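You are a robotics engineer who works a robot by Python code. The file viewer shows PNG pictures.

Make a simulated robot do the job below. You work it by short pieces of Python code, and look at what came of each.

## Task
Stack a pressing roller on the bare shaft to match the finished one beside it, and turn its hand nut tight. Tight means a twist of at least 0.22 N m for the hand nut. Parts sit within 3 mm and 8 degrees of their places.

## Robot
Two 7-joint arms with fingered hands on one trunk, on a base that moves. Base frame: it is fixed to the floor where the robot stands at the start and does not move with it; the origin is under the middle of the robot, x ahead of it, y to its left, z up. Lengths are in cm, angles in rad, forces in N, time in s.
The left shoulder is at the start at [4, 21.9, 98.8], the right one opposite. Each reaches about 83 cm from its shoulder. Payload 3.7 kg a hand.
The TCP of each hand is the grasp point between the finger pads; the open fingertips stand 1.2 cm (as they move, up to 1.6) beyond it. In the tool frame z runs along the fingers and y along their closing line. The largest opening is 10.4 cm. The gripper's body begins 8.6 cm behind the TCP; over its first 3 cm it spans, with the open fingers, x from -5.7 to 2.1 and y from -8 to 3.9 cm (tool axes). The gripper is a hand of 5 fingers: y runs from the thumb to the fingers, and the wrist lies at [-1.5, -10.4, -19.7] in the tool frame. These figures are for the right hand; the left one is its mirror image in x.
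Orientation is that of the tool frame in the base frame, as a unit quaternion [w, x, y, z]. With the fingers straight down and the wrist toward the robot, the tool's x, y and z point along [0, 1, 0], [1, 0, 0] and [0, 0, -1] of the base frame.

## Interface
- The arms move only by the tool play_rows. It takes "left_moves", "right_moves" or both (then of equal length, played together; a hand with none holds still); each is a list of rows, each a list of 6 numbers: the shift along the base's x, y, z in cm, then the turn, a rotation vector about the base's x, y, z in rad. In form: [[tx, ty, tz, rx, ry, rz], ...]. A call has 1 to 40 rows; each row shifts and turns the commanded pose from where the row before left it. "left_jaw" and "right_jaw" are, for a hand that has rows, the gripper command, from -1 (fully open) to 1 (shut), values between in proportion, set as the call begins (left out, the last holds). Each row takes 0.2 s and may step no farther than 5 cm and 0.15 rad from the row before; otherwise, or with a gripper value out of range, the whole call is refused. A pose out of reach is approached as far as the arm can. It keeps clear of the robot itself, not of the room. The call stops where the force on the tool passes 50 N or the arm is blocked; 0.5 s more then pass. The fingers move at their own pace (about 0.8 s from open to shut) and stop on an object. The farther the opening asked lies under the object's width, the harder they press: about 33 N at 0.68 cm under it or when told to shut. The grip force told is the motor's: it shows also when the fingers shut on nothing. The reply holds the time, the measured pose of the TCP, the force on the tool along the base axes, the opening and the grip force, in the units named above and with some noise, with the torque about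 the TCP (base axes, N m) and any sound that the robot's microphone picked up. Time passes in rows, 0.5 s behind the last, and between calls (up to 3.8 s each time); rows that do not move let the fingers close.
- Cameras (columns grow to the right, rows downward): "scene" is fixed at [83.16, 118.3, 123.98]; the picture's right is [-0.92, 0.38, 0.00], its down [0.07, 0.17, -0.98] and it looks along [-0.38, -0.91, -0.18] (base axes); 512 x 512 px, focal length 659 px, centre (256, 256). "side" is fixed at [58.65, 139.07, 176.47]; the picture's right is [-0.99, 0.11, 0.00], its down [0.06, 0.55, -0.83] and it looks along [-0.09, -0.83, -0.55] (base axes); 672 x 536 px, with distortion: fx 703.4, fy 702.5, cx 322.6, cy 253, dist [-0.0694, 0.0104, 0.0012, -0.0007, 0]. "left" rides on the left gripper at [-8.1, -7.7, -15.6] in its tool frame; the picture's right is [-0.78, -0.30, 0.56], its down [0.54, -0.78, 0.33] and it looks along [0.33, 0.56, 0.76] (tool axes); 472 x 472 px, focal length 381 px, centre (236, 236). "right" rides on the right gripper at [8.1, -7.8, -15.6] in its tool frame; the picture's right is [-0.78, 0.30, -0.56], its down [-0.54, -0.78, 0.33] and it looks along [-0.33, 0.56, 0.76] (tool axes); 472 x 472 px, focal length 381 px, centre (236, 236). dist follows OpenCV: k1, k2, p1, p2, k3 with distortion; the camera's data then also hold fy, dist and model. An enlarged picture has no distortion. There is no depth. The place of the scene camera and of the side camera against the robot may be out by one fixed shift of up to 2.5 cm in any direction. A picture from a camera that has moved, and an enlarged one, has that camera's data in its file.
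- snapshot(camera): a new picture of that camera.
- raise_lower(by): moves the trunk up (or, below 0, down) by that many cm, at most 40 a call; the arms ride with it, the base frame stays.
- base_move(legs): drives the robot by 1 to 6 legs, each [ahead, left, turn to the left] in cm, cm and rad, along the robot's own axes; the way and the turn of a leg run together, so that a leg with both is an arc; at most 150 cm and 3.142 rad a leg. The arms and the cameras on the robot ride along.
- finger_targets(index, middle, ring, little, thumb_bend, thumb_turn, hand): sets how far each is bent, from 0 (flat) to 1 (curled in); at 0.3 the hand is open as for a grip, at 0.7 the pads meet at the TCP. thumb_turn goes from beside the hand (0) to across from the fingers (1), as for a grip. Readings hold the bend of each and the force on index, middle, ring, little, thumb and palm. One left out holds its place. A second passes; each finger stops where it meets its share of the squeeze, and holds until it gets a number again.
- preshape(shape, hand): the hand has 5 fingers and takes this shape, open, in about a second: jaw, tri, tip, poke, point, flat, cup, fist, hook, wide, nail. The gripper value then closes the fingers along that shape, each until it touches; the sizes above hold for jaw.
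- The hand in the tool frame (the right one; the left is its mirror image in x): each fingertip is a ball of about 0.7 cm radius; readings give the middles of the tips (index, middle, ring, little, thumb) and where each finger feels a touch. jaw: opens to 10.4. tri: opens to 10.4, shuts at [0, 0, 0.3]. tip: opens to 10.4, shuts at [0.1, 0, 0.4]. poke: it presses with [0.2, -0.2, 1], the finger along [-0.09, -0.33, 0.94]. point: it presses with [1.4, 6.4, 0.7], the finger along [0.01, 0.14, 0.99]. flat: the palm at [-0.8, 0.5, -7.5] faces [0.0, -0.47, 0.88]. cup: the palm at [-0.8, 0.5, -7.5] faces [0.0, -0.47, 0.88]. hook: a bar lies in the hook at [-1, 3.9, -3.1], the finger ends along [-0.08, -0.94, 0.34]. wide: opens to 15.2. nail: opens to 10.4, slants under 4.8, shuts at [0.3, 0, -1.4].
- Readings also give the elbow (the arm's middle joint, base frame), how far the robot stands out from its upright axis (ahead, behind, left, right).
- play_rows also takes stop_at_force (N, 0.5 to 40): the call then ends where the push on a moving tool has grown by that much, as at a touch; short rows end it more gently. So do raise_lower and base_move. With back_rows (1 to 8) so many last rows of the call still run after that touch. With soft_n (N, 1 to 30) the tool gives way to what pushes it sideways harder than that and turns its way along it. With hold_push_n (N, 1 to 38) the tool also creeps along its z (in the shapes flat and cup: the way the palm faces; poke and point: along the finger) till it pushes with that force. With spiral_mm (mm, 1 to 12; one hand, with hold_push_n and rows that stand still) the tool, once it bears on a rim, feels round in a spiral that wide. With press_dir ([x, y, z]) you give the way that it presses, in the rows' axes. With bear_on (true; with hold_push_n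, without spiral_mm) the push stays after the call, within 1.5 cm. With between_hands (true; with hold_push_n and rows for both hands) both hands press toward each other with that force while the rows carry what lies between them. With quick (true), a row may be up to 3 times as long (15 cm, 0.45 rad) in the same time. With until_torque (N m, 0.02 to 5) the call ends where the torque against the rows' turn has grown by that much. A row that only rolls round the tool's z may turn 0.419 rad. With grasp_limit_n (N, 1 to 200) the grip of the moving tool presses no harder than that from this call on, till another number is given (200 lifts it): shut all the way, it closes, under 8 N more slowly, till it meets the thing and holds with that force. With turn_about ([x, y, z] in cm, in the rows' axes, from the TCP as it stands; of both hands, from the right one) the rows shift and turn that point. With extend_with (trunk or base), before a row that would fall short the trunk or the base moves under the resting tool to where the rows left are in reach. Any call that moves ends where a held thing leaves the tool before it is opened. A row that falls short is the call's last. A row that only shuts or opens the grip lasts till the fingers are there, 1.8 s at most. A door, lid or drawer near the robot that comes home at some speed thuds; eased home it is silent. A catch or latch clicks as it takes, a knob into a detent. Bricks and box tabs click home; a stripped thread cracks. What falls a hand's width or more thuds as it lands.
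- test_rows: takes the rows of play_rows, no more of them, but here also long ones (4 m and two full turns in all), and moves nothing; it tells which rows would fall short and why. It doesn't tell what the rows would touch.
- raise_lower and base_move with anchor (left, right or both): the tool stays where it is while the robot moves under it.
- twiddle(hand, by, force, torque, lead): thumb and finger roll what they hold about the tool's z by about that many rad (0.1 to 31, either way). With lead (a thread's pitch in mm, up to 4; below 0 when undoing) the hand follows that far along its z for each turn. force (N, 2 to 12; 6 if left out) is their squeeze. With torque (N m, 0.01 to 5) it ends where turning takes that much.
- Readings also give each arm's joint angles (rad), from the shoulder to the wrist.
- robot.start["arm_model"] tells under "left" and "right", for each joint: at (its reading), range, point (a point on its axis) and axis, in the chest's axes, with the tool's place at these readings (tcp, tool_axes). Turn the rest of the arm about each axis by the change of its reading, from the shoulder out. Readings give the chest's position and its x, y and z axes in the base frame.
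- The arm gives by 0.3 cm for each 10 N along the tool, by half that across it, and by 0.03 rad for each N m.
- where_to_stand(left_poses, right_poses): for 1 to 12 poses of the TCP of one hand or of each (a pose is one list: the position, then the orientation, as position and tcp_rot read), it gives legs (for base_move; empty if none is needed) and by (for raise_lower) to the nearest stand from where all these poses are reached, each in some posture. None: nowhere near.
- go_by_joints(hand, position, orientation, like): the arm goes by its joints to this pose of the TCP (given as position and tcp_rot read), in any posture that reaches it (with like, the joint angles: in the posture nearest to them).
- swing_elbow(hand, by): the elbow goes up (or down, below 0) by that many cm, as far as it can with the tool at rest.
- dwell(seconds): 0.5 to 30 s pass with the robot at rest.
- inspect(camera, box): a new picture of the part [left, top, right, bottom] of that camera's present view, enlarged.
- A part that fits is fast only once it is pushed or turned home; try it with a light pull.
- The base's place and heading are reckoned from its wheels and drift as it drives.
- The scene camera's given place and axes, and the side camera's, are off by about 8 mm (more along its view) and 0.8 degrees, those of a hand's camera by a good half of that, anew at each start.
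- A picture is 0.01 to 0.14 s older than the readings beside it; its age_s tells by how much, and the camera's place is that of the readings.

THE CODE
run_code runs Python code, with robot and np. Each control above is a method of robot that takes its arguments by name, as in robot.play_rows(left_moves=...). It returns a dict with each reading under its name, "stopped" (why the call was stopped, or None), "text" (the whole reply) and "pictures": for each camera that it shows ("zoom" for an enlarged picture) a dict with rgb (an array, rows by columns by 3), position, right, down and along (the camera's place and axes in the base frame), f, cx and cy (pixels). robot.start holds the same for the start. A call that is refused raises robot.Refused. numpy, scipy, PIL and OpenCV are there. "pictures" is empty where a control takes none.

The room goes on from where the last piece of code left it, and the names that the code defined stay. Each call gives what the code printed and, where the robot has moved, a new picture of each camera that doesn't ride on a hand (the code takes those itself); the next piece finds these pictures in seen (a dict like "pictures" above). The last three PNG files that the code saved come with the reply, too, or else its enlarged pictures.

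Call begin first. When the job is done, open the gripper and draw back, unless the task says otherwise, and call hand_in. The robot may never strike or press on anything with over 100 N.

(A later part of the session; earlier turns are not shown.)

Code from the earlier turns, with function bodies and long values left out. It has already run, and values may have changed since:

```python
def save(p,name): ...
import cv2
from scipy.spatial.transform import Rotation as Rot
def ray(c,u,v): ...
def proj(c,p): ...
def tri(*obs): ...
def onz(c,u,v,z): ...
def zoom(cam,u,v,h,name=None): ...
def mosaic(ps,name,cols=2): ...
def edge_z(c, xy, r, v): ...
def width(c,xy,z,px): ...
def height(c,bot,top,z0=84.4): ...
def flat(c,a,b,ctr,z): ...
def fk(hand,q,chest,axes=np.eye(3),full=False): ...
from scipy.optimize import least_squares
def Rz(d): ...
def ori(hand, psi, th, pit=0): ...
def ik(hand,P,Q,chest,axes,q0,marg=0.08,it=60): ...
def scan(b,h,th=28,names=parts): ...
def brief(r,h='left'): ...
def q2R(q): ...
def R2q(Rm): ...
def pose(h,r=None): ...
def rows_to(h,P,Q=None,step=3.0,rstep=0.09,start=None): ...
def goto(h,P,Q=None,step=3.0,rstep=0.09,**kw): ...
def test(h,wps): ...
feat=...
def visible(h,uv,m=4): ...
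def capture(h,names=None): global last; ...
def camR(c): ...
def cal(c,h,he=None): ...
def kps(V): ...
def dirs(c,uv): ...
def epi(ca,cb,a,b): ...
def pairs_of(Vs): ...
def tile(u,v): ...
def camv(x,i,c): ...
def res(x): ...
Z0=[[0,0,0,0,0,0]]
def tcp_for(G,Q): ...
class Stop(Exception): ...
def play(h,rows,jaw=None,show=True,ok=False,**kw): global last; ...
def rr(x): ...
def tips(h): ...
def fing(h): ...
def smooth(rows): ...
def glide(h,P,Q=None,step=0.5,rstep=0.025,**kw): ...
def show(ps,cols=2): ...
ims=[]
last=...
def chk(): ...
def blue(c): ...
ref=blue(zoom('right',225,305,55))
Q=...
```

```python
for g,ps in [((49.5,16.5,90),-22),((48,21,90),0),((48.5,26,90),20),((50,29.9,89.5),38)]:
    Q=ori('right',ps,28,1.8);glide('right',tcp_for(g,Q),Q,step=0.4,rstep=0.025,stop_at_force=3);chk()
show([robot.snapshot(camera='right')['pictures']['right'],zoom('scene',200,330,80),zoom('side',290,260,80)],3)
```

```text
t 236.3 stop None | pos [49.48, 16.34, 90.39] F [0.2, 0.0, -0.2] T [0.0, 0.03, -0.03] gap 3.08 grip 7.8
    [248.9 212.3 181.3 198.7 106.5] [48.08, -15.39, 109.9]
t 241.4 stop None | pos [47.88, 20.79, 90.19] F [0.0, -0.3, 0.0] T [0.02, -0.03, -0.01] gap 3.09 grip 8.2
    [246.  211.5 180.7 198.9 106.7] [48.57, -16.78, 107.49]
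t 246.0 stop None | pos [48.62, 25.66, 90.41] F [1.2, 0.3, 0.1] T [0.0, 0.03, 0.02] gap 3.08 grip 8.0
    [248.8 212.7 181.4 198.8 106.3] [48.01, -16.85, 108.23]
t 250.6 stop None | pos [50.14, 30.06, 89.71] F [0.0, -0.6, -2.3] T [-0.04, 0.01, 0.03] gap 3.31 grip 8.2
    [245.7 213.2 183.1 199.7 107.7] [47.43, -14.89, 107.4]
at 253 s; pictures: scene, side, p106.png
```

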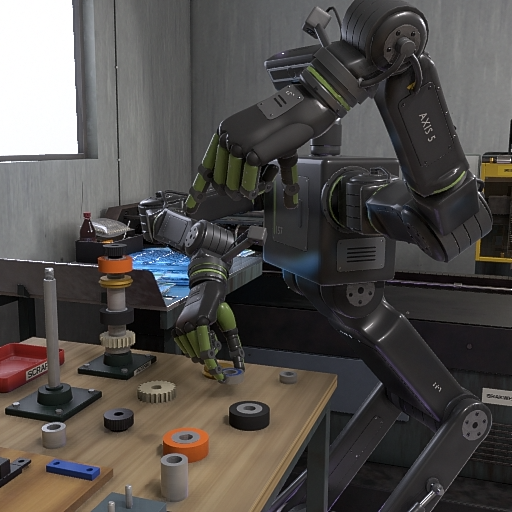

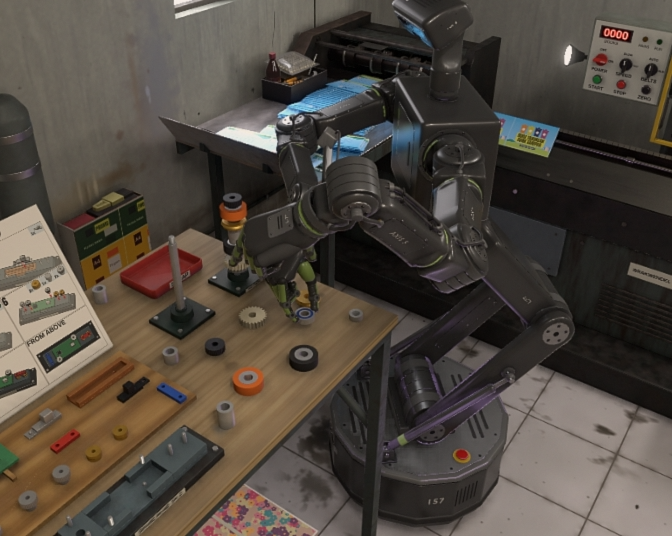

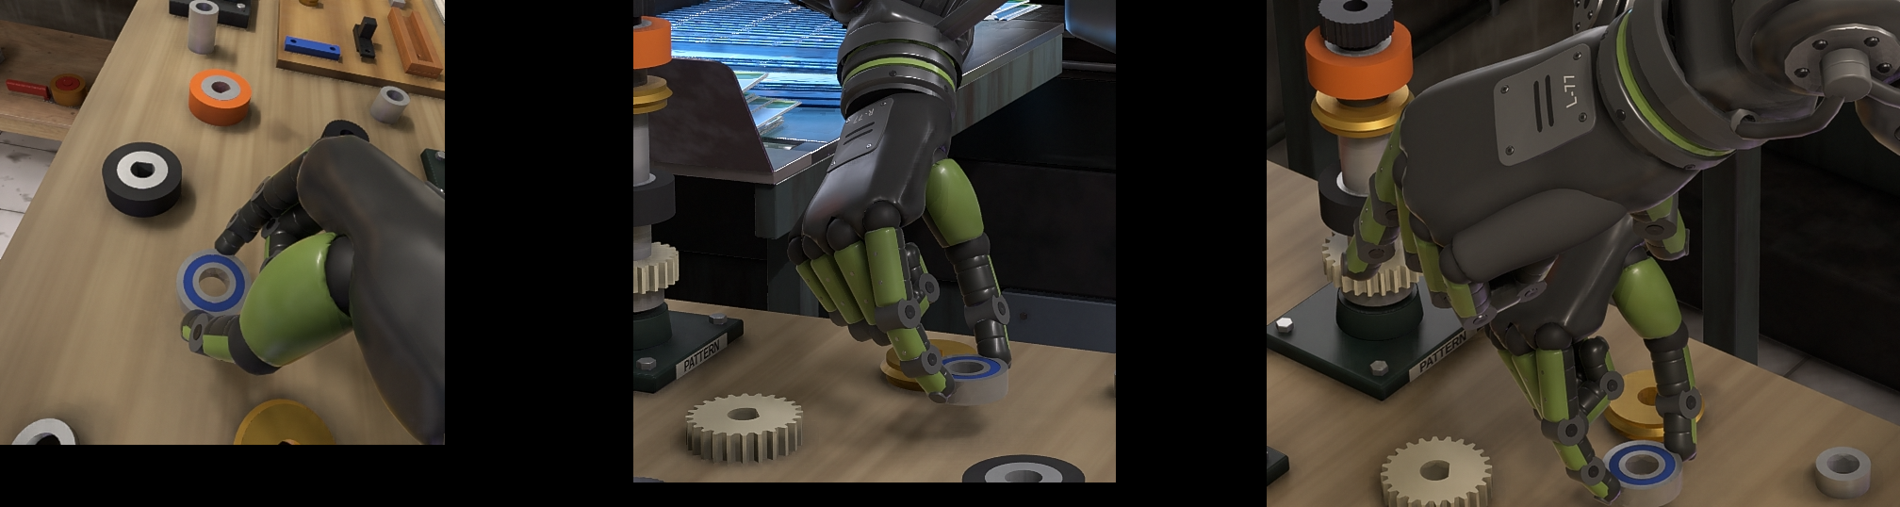

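```python
p,_=pose('right')
play('right',[[0,0,-0.3,0,0,0]]*5,stop_at_force=3)
play('right',[[0,0,-0.08,0,0,0]]*16,stop_at_force=2,ok=True);fing('right')
play('right',Z0*5,jaw=-0.1);fing('right')
p,_=pose('right')
play('right',[[0,0,0.4,0,0,0]]*6)
goto('right',(p[0],p[1],100),step=1.5)
goto('right',(48,22,114),step=2)
goto('right',(46,-22,118),ori('right',0,25),step=3);print(last['right_elbow'])
show([zoom('scene',200,370,80),zoom('side',290,320,80)],2)
```

```text
t 256.3 stop None | pos [49.94, 29.99, 88.14] F [0.0, -0.4, -0.9] T [0.0, 0.03, -0.01] gap 3.31 grip 7.8
t 260.1 stop stopped in row 14 (right hand): the force on the tool changed by as much as was asked; the commanded pose now lies on the row's line, as far along as the tool got | pos [50.1, 29.98, 87.49] F [0.0, -0.2, 0.6] T [-0.02, 0.03, 0.0] gap 3.14 grip 7.8
  fingers [7.8, 0.0, 0.1, 0.0, 7.4, 0.0] tips [0.03, 2.22, 0.45] [-0.05, -2.65, 0.23] z [87.169 87.19 ] touch [[0.12, 1.68, 0.37], None, None, None, [0.03, -2.21, 0.31]]
t 262.3 stop None | pos [50.1, 29.98, 87.47] F [0.0, 0.8, 0.4] T [-0.03, 0.02, -0.03] gap 5.67 grip 0.0
  fingers [0.1, 0.0, 0.1, 0.0, 0.0, 0.0] tips [0.0, 3.66, 0.4] [-0.04, -3.69, 0.35] z [87.219 87.04 ] touch None
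t 264.2 stop None | pos [50.03, 29.86, 89.89] F [-0.4, 0.0, -0.3] T [0.0, -0.01, -0.02] gap 5.67 grip 0.1
t 266.3 stop None | pos [50.2, 30.11, 99.9] F [0.3, -0.8, -0.4] T [0.0, 0.02, 0.01] gap 5.67 grip 0.0
t 268.9 stop None | pos [48.01, 21.97, 114.04] F [-0.6, -0.1, 0.3] T [0.0, 0.01, -0.02] gap 5.67 grip 0.0
t 273.2 stop None | pos [46.05, -21.91, 117.98] F [0.0, -0.3, -0.1] T [0.02, -0.01, -0.01] gap 5.69 grip 0.3
[25.9, -55.66, 120.73]
at 275 s; pictures: scene, side, p107.png
```

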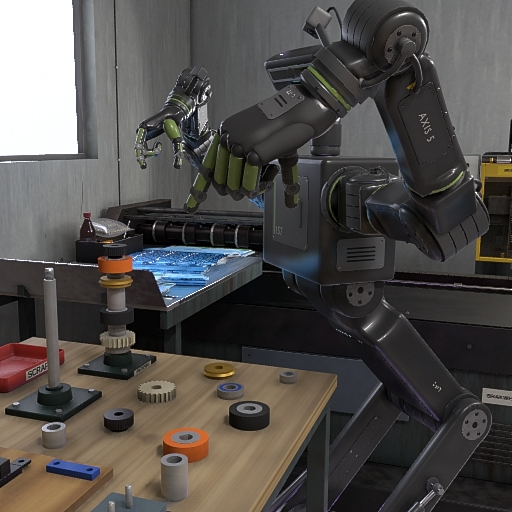

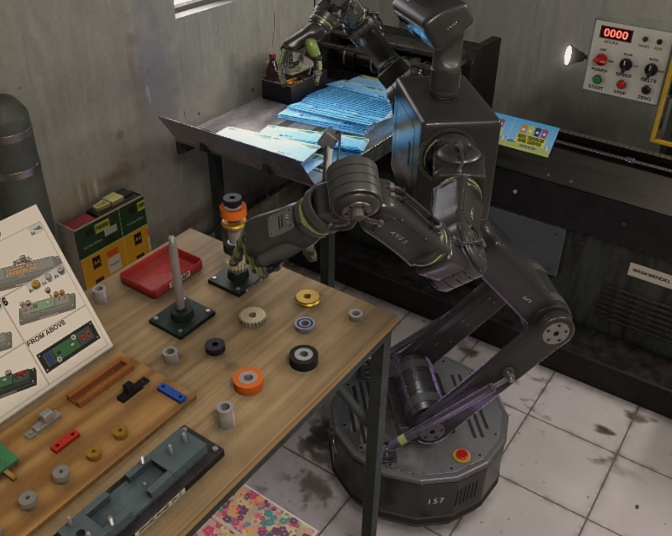

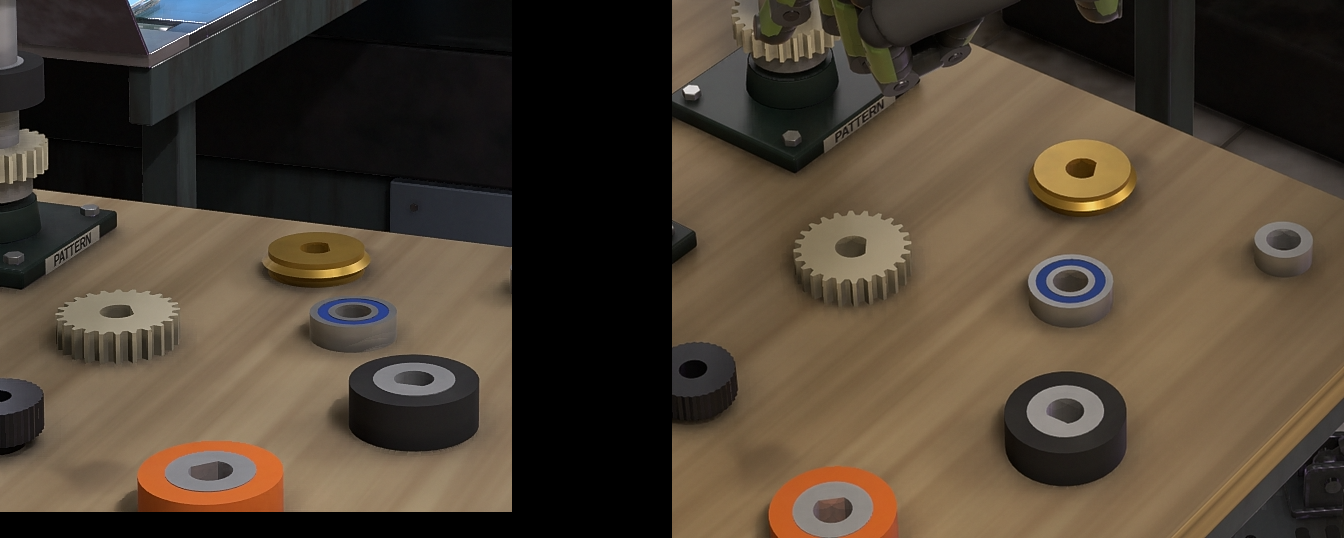

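```python
QL=ori('left',0,28,0.5)
test('left',[((73.9,24.7,110),QL),((73.9,24.7,90.5),QL)])
Vs=[]
for P,ps in [((68,30,112),-15),((73.9,24.7,109),0),((71,22,111),20)]:
    goto('left',P,ori('left',ps,28,0.5),step=2,jaw=-0.1);print(last['left_elbow'])
    Vs.append(capture('left',[]))
    c=cal(Vs[-1]['full'],'left');uv=proj(c,feat['shaft']-[0,0,0.7]);Vs[-1]['z']['shaft']=zoom('left',*uv,40)
show([V['z']['shaft'] for V in Vs]+[V['full'] for V in Vs],3)
```

```text
every row is in reach
left fingertips at the last pose, as now bent (base frame): [[79.6, 24.5, 90.2], [73.6, 27.7, 94.1], [73.3, 29.4, 94.1], [73.2, 30.8, 94.1], [68.1, 24.6, 90.3]]
t 279.8 stop None | pos [68.12, 29.82, 111.84] F [-0.7, 0.1, -0.4] T [-0.01, -0.01, -0.01] gap 5.59 grip 0.1
[37.41, 43.41, 110.68]
t 281.8 stop None | pos [74.02, 24.86, 108.98] F [-0.9, 0.3, -0.7] T [-0.05, 0.02, 0.04] gap 5.59 grip 0.1
[39.33, 41.34, 109.52]
t 283.7 stop None | pos [70.83, 22.13, 111.08] F [-0.2, 0.1, -0.2] T [0.02, -0.04, -0.02] gap 5.59 grip 0.2
[38.31, 42.49, 110.16]
at 284 s; pictures: scene, side, p108.png
```

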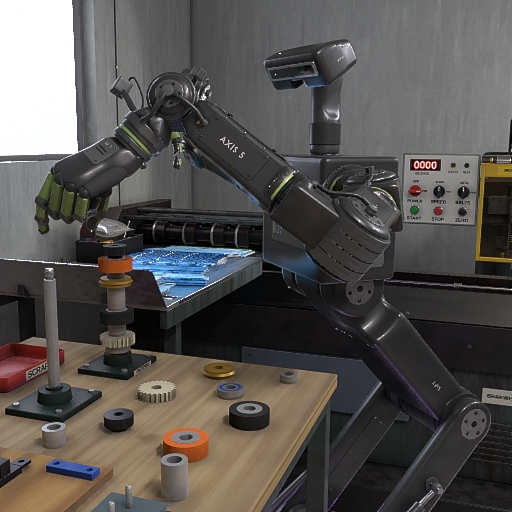

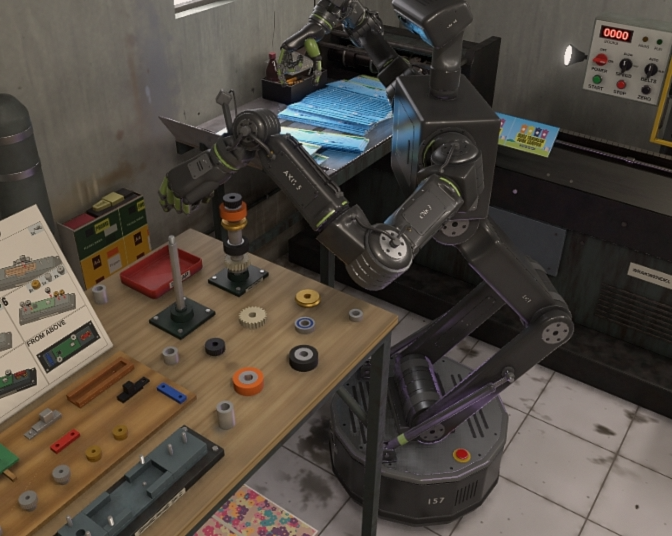

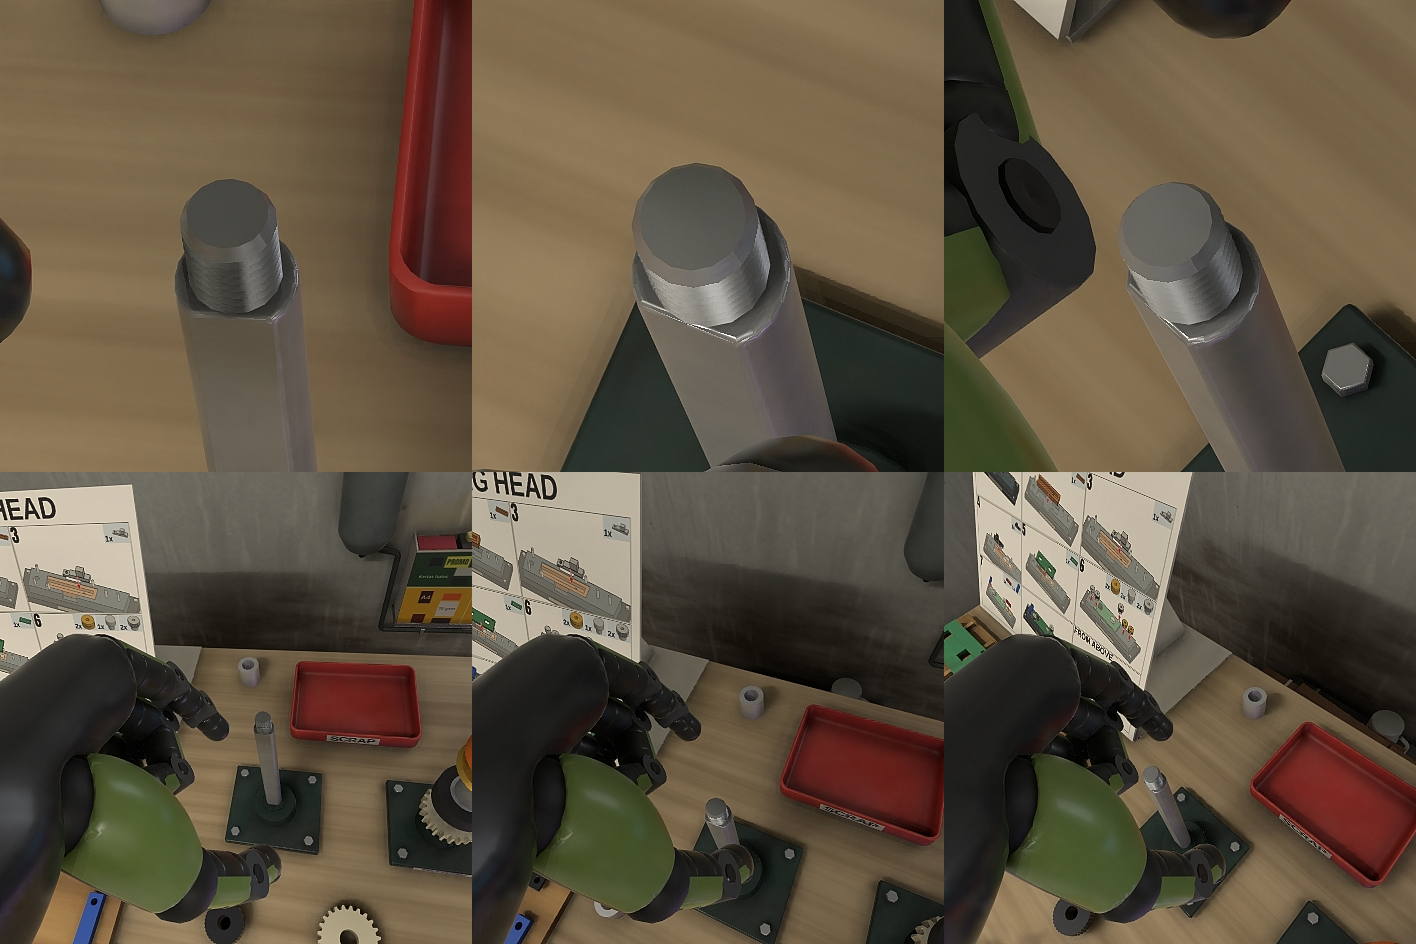

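```python
ob=[(cal(V['z']['shaft'],'left'),*uv) for V,uv in zip(Vs,[(229,213.5),(223,216),(229,225.5)])]
print(tri(*ob));print([onz(*o,105.88) for o in ob])
for o,(a,b) in zip(ob,[((186,312),(274,320)),((641-472,305),(741-472,343)),((1131-944,286),(1196-944,343))]):
    print(flat(o[0],a,b,proj(o[0],onz(*o,105.88)-[0,0,1.55]),104.33))
feat['shaft']=np.mean([onz(*o,105.88) for o in ob],0)
feat['bearing']=np.array([49.95,29.9,87.42])
Q=ori('left',-15,28,0.5)
test('left',[((56,32,110),Q),(tcp_for((50,29.9,93),Q),Q),(tcp_for((50,29.9,87),Q),Q)])
goto('left',(58,32,110),Q,step=2.5)
goto('left',tcp_for((50,30.5,98),Q),Q,step=2);print(last['left_elbow'])
V=capture('left',['bearing','brass','gear'])
show([V['full']]+list(V['z'].values()),3)
```

```text
(array([ 73.939,  24.689, 105.614]), [0.04, 0.06, 0.1])
[array([ 73.838,  24.752, 105.88 ]), array([ 73.894,  24.717, 105.88 ]), array([ 73.718,  24.598, 105.88 ])]
(np.float64(137.5), 'len', np.float64(1.11), 'dist', np.float64(0.54), array([ 73.838,  24.752, 104.33 ]))
(np.float64(139.9), 'len', np.float64(1.06), 'dist', np.float64(0.58), array([ 73.894,  24.717, 104.33 ]))
(np.float64(140.3), 'len', np.float64(1.07), 'dist', np.float64(0.55), array([ 73.718,  24.598, 104.33 ]))
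every row is in reach
left fingertips at the last pose, as now bent (base frame): [[53.4, 28.9, 87.0], [50.4, 33.0, 91.0], [50.6, 34.8, 91.0], [50.8, 36.1, 91.1], [46.4, 30.8, 87.0]]
t 286.1 stop None | pos [58.07, 31.83, 109.94] F [0.1, -0.8, 0.2] T [0.0, -0.01, -0.02] gap 5.61 grip 0.0
t 288.7 stop None | pos [49.98, 30.81, 98.38] F [-0.5, -0.2, -0.6] T [0.01, -0.02, 0.01] gap 5.61 grip 0.1
[14.01, 48.81, 117.81]
at 289 s; pictures: scene, side, p109.png
```

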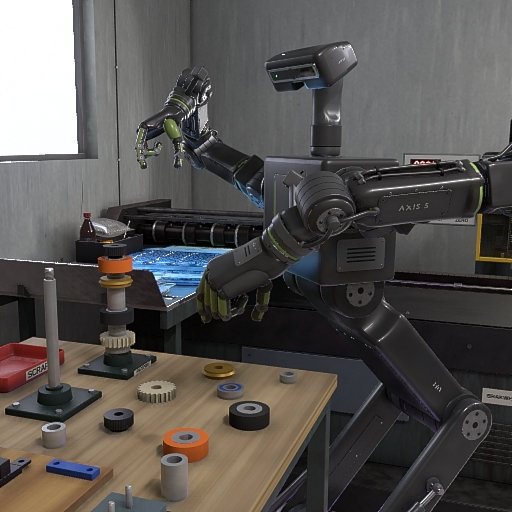

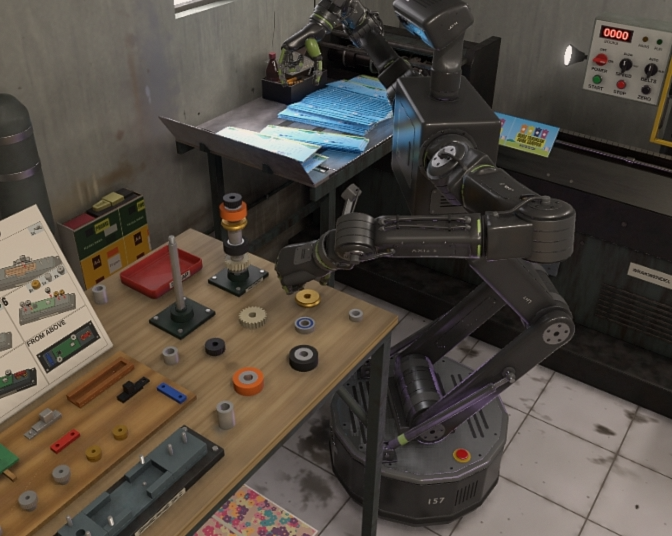

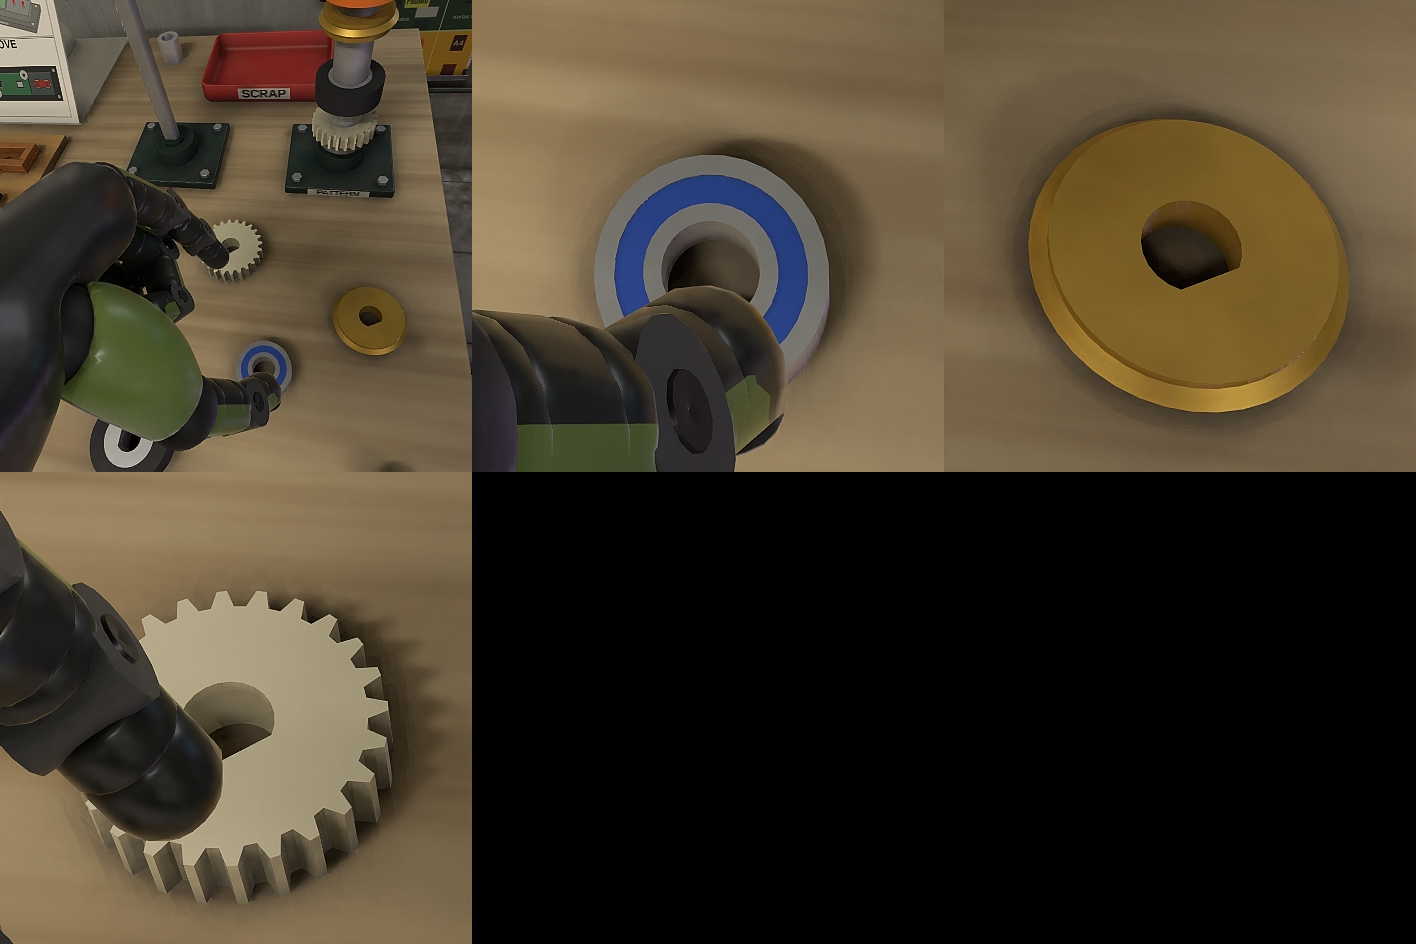

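```python
b=onz(cal(V['z']['bearing'],'left'),239,270,87.42);print(b)
print('brass',flat(cal(V['z']['brass'],'left'),(1181-944,289),(1239-944,267),(1191-944,246),87.42))
def settle(h,P,Q,tol=0.06,n=3,**kw):
    for _ in range(n):
        p,Rm=pose(h)
        if np.linalg.norm(p-P)<tol and Rot.from_matrix(Q@Rm.T).magnitude()<0.006:break
        play(h,rows_to(h,P,Q,0.3,0.02)+Z0,show=False,**kw)
glide('left',tcp_for((b[0],b[1],90),Q),Q,step=1.0);print(last['left_elbow'])
V=capture('left',['bearing']);e=blue(V['z']['bearing']);b=onz(cal(V['z']['bearing'],'left'),e[0]+.5,e[1]+.5,87.42);print(e,b)
glide('left',tcp_for((b[0],b[1],87.6),Q),Q,step=0.4,stop_at_force=2.5);fing('left')
settle('left',tcp_for((b[0],b[1],87.5),Q),Q)
play('left',[[0,0,-0.08,0,0,0]]*12,stop_at_force=2,ok=True);fing('left')
show([zoom('left',247,305,80),zoom('scene',230,385,28),zoom('side',305,320,25)],3)
```

```text
[49.729 29.847 87.42 ]
brass (np.float64(166.3), 'len', np.float64(1.09), 'dist', np.float64(0.62), array([48.382, 21.124, 87.42 ]))
t 292.0 stop None | pos [49.71, 29.94, 90.23] F [0.4, 0.5, -0.8] T [-0.01, 0.04, -0.04] gap 5.61 grip 0.0
[15.32, 49.18, 116.38]
[232.2 278.2 130.5 135.7  53.8] [49.552 30.041 87.42 ]
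t 294.8 stop None | pos [49.79, 30.13, 88.02] F [-0.3, 0.2, 1.3] T [0.0, 0.02, 0.0] gap 5.61 grip 0.0
  fingers [0.1, 0.0, 0.0, 0.0, 0.1, 0.0] tips [-0.04, 3.48, 0.47] [0.1, -3.69, 0.36] z [87.678 87.597] touch None
t 298.9 stop stopped in row 10 (left hand): the force on the tool changed by as much as was asked; the commanded pose now lies on the row's line, as far along as the tool got | pos [49.64, 30.26, 87.21] F [-0.2, 0.6, 0.3] T [0.0, 0.02, 0.02] gap 5.68 grip 0.1
  fingers [0.0, 0.0, 0.0, 0.0, 0.0, 0.0] tips [-0.04, 3.48, 0.47] [0.1, -3.69, 0.36] z [86.83  86.827] touch None
at 299 s; pictures: scene, side, p110.png
```

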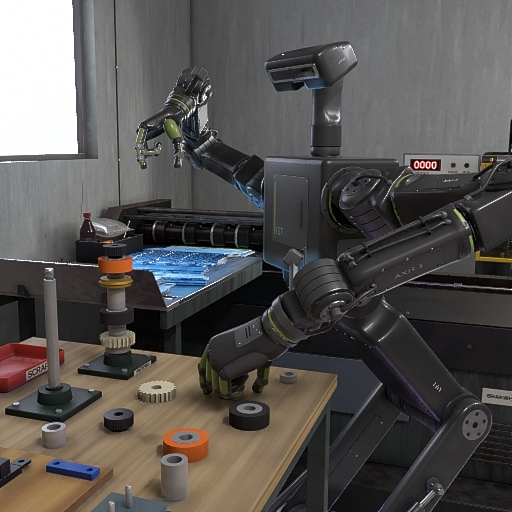

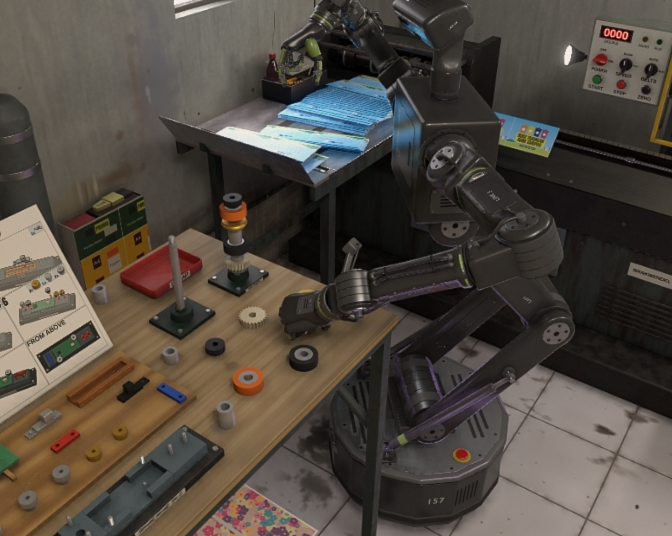

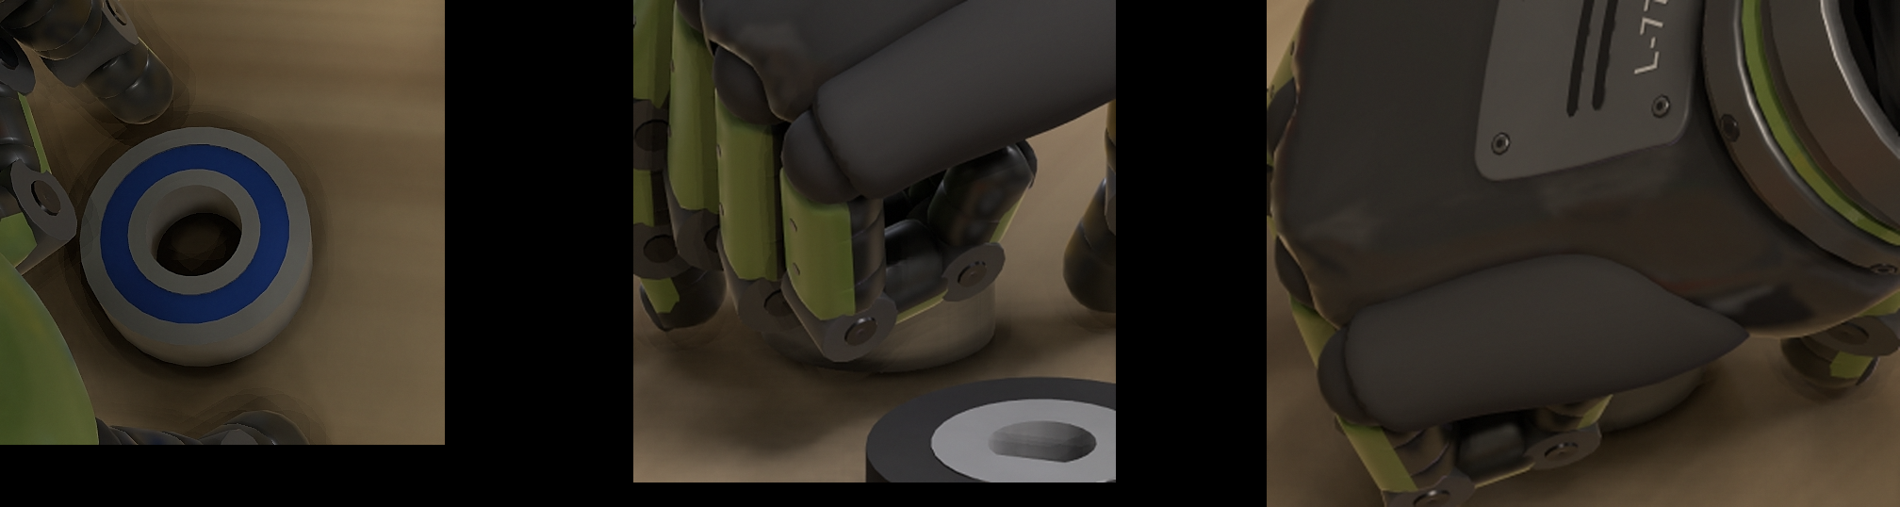

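```python
def intool(h,P):
    p,Rm=pose(h);return (np.asarray(P)-p)@Rm
a0=zoom('left',247,305,60);e=blue(a0);b=onz(cal(a0,'left'),e[0]+.5,e[1]+.5,87.42);print(e,b,intool('left',b-[0,0,0.5]))
d=b-tips('left').mean(0);d[2]=0;print(d)
play('left',[[0,0,0.15,0,0,0],[d[0]/2,d[1]/2,0,0,0,0],[d[0]/2,d[1]/2,0,0,0,0],[0,0,-0.1,0,0,0]])
play('left',Z0*6,jaw=1,grasp_limit_n=8,hold_push_n=2.5,press_dir=[0,0,-1]);fing('left')
a1=zoom('left',247,305,60)
play('left',[[0,0,0.15,0,0,0]]*10);fing('left')
a2=zoom('left',247,305,60);print(blue(a1),blue(a2))
show([a1,a2,zoom('scene',232,378,28)],3)
```

```text
[195.5 249.1 177.2 190.3  67.7] [49.731 29.924 87.42 ] [-0.13   0.173  0.398]
[ 0.234 -0.201  0.   ]
t 300.0 stop None | pos [49.95, 29.98, 87.36] F [0.0, 0.1, 0.5] T [0.01, 0.01, -0.02] gap 5.68 grip 0.0
t 302.7 stop None | pos [49.98, 30.08, 87.24] F [0.6, 0.7, 2.4] T [0.0, 0.04, 0.03] gap 3.35 grip 7.8
  fingers [7.4, 0.1, 0.0, 0.0, 9.0, 0.1] tips [0.03, 2.18, 0.35] [-0.01, -2.79, 0.31] z [86.927 86.957] touch [[0.0, 1.84, 0.43], None, None, None, [0.02, -2.23, 0.49]]
t 305.0 stop None | pos [49.9, 29.97, 88.68] F [-0.5, 0.0, -1.4] T [0.01, 0.0, -0.01] gap 3.33 grip 7.5
  fingers [7.9, 0.1, 0.0, 0.0, 7.9, 0.0] tips [-0.14, 2.18, 0.38] [-0.01, -2.79, 0.31] z [88.421 88.397] touch [[0.0, 1.83, 0.39], None, None, None, [-0.13, -2.23, 0.43]]
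[191.2 285.7 181.5 193.4  64. ] [193.5 287.4 182.9 193.3  63.3]
at 305 s; pictures: scene, side, p111.png
```

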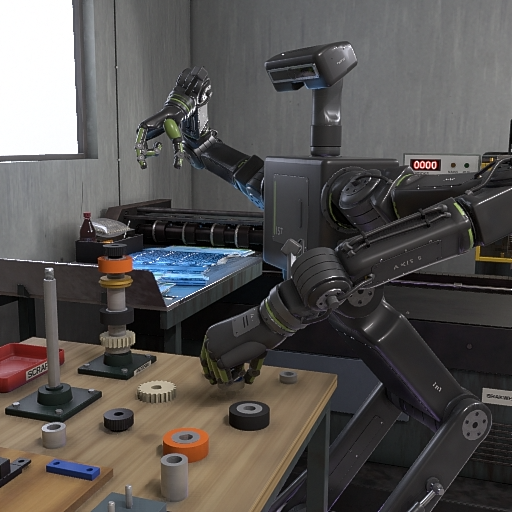

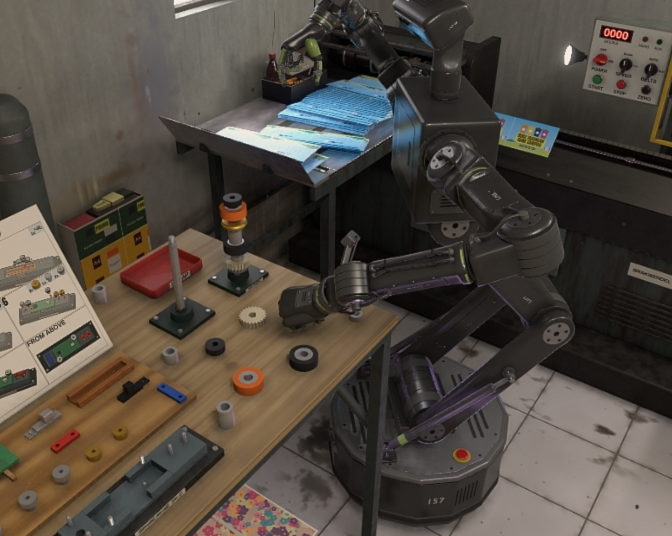

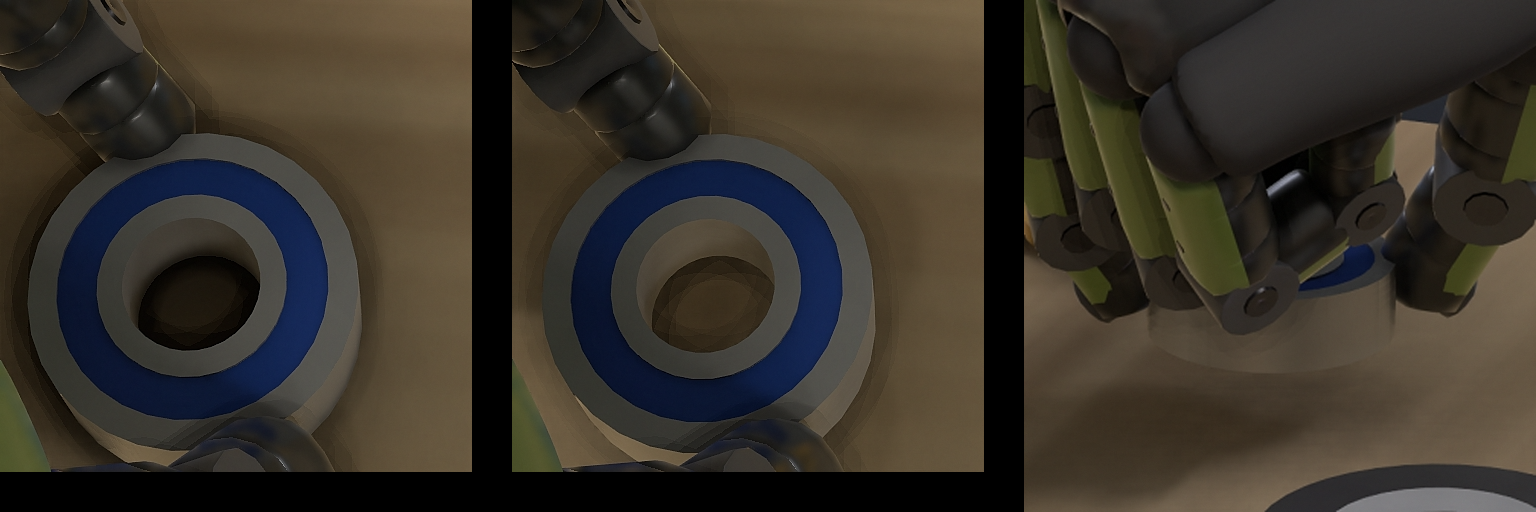

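```python
from scipy.ndimage import map_coordinates,gaussian_filter
def frame(n):
    n=np.asarray(n,float);n=n/np.linalg.norm(n);x=np.array([1.,0,0])-n[0]*n;x/=np.linalg.norm(x);return x,np.cross(n,x),n
def circ(C,n,r,dz,ang):
    x,y,z=frame(n);a=np.radians(ang)[:,None];return np.asarray(C)+dz*z+r*(np.cos(a)*x+np.sin(a)*y)
def edges(c,uv,nn,k):
    if '_g' not in c:c['_g']=gaussian_filter(np.sqrt(np.asarray(c['rgb']).astype(float)),(0.8,0.8,0))
    t=np.arange(-k,k+.01,0.25);P=uv[:,None,:]+t[None,:,None]*nn[:,None,:]-0.5
    S=np.stack([map_coordinates(c['_g'][...,i],[P[...,1],P[...,0]],order=1,mode='nearest') for i in range(3)],-1)
    g=np.linalg.norm(S[:,4:]-S[:,:-4],axis=-1);tt=t[2:-2]
    j=np.argmax(g*np.exp(-0.5*(tt/(1.2*k))**2),1);gm=g[np.arange(len(j)),j]
    H,W=c['_g'].shape[:2];ok=(gm>0.12)&(uv[:,0]>3)&(uv[:,1]>3)&(uv[:,0]<W-3)&(uv[:,1]<H-3)&(j>0)&(j<len(tt)-1)
    return uv+tt[j][:,None]*nn,ok
def fitpart(cs,C,n,circles,free='xy',ks=(10,6,3,2),draw=True,flat=None):
    # circles: (r,dz,a0,a1,free_r); flat: (dist,half,angle) ; free: any of x y z t
    if isinstance(cs,dict):cs=[cs]
    st={'C':np.array(C,float),'n':np.array(n,float)/np.linalg.norm(n),'r':[c_[0] for c_ in circles],'fa':flat[2] if flat else 0,'fd':flat[0] if flat else 0}
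    def unpack(x):
        s={'C':st['C'].copy(),'n':st['n'].copy(),'r':list(st['r']),'fa':st['fa'],'fd':st['fd']};i=0
        for k,a in enumerate('xyz'):
            if a in free:s['C'][k]+=x[i];i+=1
        if 't' in free:s['n']=s['n']+[x[i],x[i+1],0];s['n']/=np.linalg.norm(s['n']);i+=2
        for k,c_ in enumerate(circles):
            if c_[4]:s['r'][k]+=x[i];i+=1
        if flat:s['fa']+=np.degrees(x[i]);s['fd']+=x[i+1];i+=2
        return s,i
    def pts(s,eps=0):
        o=[]
        for k,c_ in enumerate(circles):
            a=np.arange(c_[2],c_[3],4.)
            if flat and c_[0]<0.9 and c_[1]==0:a=a[abs((a-flat[2]+180)%360-180)>48]
            o.append(circ(s['C'],s['n'],s['r'][k],c_[1],a+eps))
        if flat:
            x,y,z=frame(s['n']);a=np.radians(s['fa']);d=np.cos(a)*x+np.sin(a)*y;t=np.cross(z,d)
            o.append(s['C']+s['fd']*d+(np.linspace(-flat[1],flat[1],25)[:,None]+eps*0.02)*t)
        return np.concatenate(o)
    N=unpack(np.zeros(30))[1]
    for k in ks:
        D=[]
        for c in cs:
            uv=proj(c,pts(st));t=proj(c,pts(st,0.5))-uv;t/=np.linalg.norm(t,axis=1)[:,None];nn=np.c_[t[:,1],-t[:,0]]
            e,ok=edges(c,uv,nn,k);D.append((c,e,nn,ok))
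        def f(x):
            P=pts(unpack(x)[0]);return np.concatenate([np.sum((proj(c,P)-e)*nn,1)[ok] for c,e,nn,ok in D])
        so=least_squares(f,np.zeros(N),loss='cauchy',f_scale=max(0.4,k/6),x_scale=0.01);st=unpack(so.x)[0]
    st['res']=float(np.median(abs(so.fun)));st['inl']=float(np.mean(abs(so.fun)<1));st['ims']=[]
    for c in cs:
        im=np.ascontiguousarray(np.clip(np.asarray(c['rgb']).astype(float)*1.4,0,255).astype(np.uint8))
        for u,v in proj(c,pts(st)):cv2.circle(im,(int(u),int(v)),0,(255,0,0),1)
        st['ims'].append(im)
    st['tilt']=np.degrees(st['n'][:2])
    return st
def rep(s):print('C',s['C'],'tilt',s['tilt'],'r',np.array(s['r']),'flat',round(s['fa'],1),round(s['fd'],3),'res',round(s['res'],2),round(s['inl'],2))
up=[0,0,1]
c0=cal(a0,'left')
s0=fitpart(c0,b,up,[(1.99,0,0,360,1),(1.65,0,0,360,1),(1.16,0,0,360,1),(0.83,0,0,360,1),(0.83,-1.2,-50,50,1),(1.99,-1.2,130,230,1)]);rep(s0)
RB=s0['r']
BEAR=[(RB[0],0,20,130,0),(RB[0],0,200,325,0),(RB[1],0,0,360,0),(RB[2],0,0,360,0),(RB[3],0,0,360,0),(RB[3],-1.2,-55,45,0)]
c2=cal(a2,'left');e=blue(a2);s2=fitpart(c2,onz(c2,e[0],e[1],88.86),up,BEAR,'xyzt');rep(s2);print(intool('left',s2['C']))
show(s0['ims']+s2['ims'])
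```

```text
C [49.774 29.906 87.42 ] tilt [0. 0.] r [1.994 1.642 1.149 0.835 0.842 1.991] flat 0 0 res 0.24 0.98
C [49.689 30.128 88.832] tilt [-1.195  0.319] r [1.994 1.994 1.642 1.149 0.835 0.835] flat 0 0 res 0.24 0.99
[ 0.016 -0.244 -0.181]
at 305 s; pictures: p112.png
```

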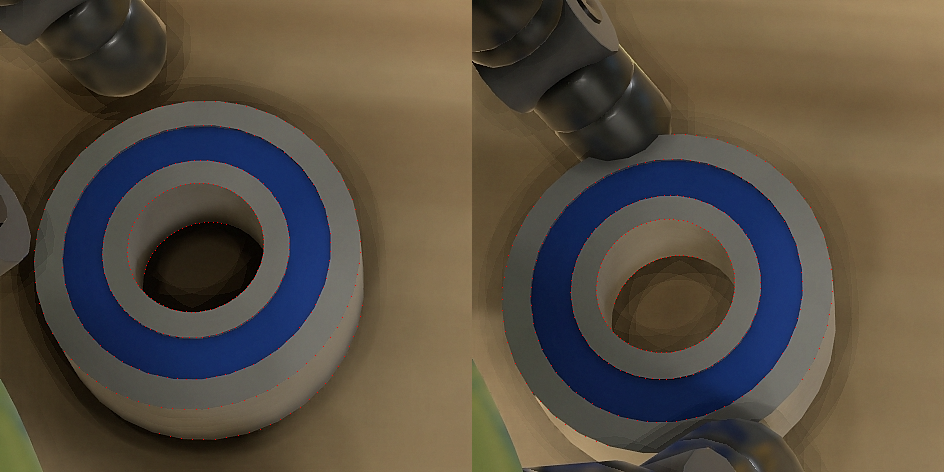

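```python
hold={}
def sethold(s,model,name):
    p,Rm=pose('left');hold.update(C=(s['C']-p)@Rm,n=s['n']@Rm,model=model,name=name)
    if 'fl' in model:
        x,y,z=frame(s['n']);a=np.radians(s['fa']);hold['f']=(np.cos(a)*x+np.sin(a)*y)@Rm;hold['fd']=s['fd']
def look(half=None,ks=(12,6,3,2),free='xyzt',circles=None,quiet=False):
    global last
    last=robot.dwell(seconds=0.5);p,Rm=pose('left');C=p+Rm@hold['C'];n=Rm@hold['n'];m=hold['model']
    f=cal(robot.snapshot(camera='left')['pictures']['left'],'left');uv=proj(f,C)
    c=cal(zoom('left',uv[0],uv[1],half or m['half']),'left')
    yaw=np.degrees(np.arctan2(Rm[1,1],Rm[0,1]))
    cs=[(r_,dz,a0_+yaw,a1_+yaw,0) for r_,dz,a0_,a1_ in (circles or m['c'])]
    fl=None
    if 'fl' in m:
        d=Rm@hold['f'];fl=(hold['fd'],0.45,np.degrees(np.arctan2(d[1],d[0])))
    s=fitpart(c,C,n,cs,free,ks,flat=fl);s['cam']=c
    s['moved']=(s['C']-p)@Rm-hold['C']
    if not quiet:rep(s);print('    moved in hand',s['moved'])
    if s['inl']>0.6:sethold(s,m,hold['name'])
    return s
M_bear={'half':52,'c':[(RB[0],0,35,145),(RB[0],0,215,335),(RB[1],0,0,360),(RB[2],0,0,360),(RB[3],0,0,360),(RB[3],-1.2,-40,55)]}
sethold(s2,M_bear,'bearing')
def level_Q(dyaw=0):
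    p,Rm=pose('left');n=Rm@hold['n'];w=np.cross(n,[0,0,1.]);return Rz(dyaw)@Rot.from_rotvec(w).as_matrix()@Rm
def tcp_part(C,Q):return np.asarray(C,float)-Q@hold['C']
def carry(wps,step=0.5):
    for C,Q in wps:
        glide('left',tcp_part(C,Q),Q,step=step,rstep=0.025,stop_at_force=4)
        s=look()
        if np.linalg.norm(s['moved'])>0.25 or s['inl']<0.6:show(s['ims']);raise Stop('moved in hand')
    return s
SX=np.array([73.87,24.71]);ZT=105.8
Q1=level_Q(5)
s=carry([((53,31,94),Q1),((61,31,102),Q1),((67,28,108.5),Q1),((*SX,108.5),Q1)])
print(last['left_elbow'])
show(s['ims']+[zoom('scene',50,255,30),zoom('side',173,228,25)],3)
```

```text
t 308.8 stop None | pos [53.34, 30.94, 93.94] F [-0.4, 1.0, -2.3] T [-0.01, 0.02, 0.0] gap 3.18 grip 7.8
C [52.548 31.081 95.416] tilt [ 3.966 -7.816] r [1.994 1.994 1.642 1.149 0.835 0.835] flat 0 0 res 0.5 0.83
    moved in hand [-0.701 -0.561 -1.12 ]
Traceback (most recent call last):
  File "code44", line 35, in <module>
    s=carry([((53,31,94),Q1),((61,31,102),Q1),((67,28,108.5),Q1),((*SX,108.5),Q1)])
  File "code44", line 31, in carry
    if np.linalg.norm(s['moved'])>0.25 or s['inl']<0.6:show(s['ims']);raise Stop('moved in hand')
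                                                                      ^^^^^^^^^^^^^^^^^^^^^^^^^^^
Stop: moved in hand
at 309 s; pictures: scene, side, p113.png
```

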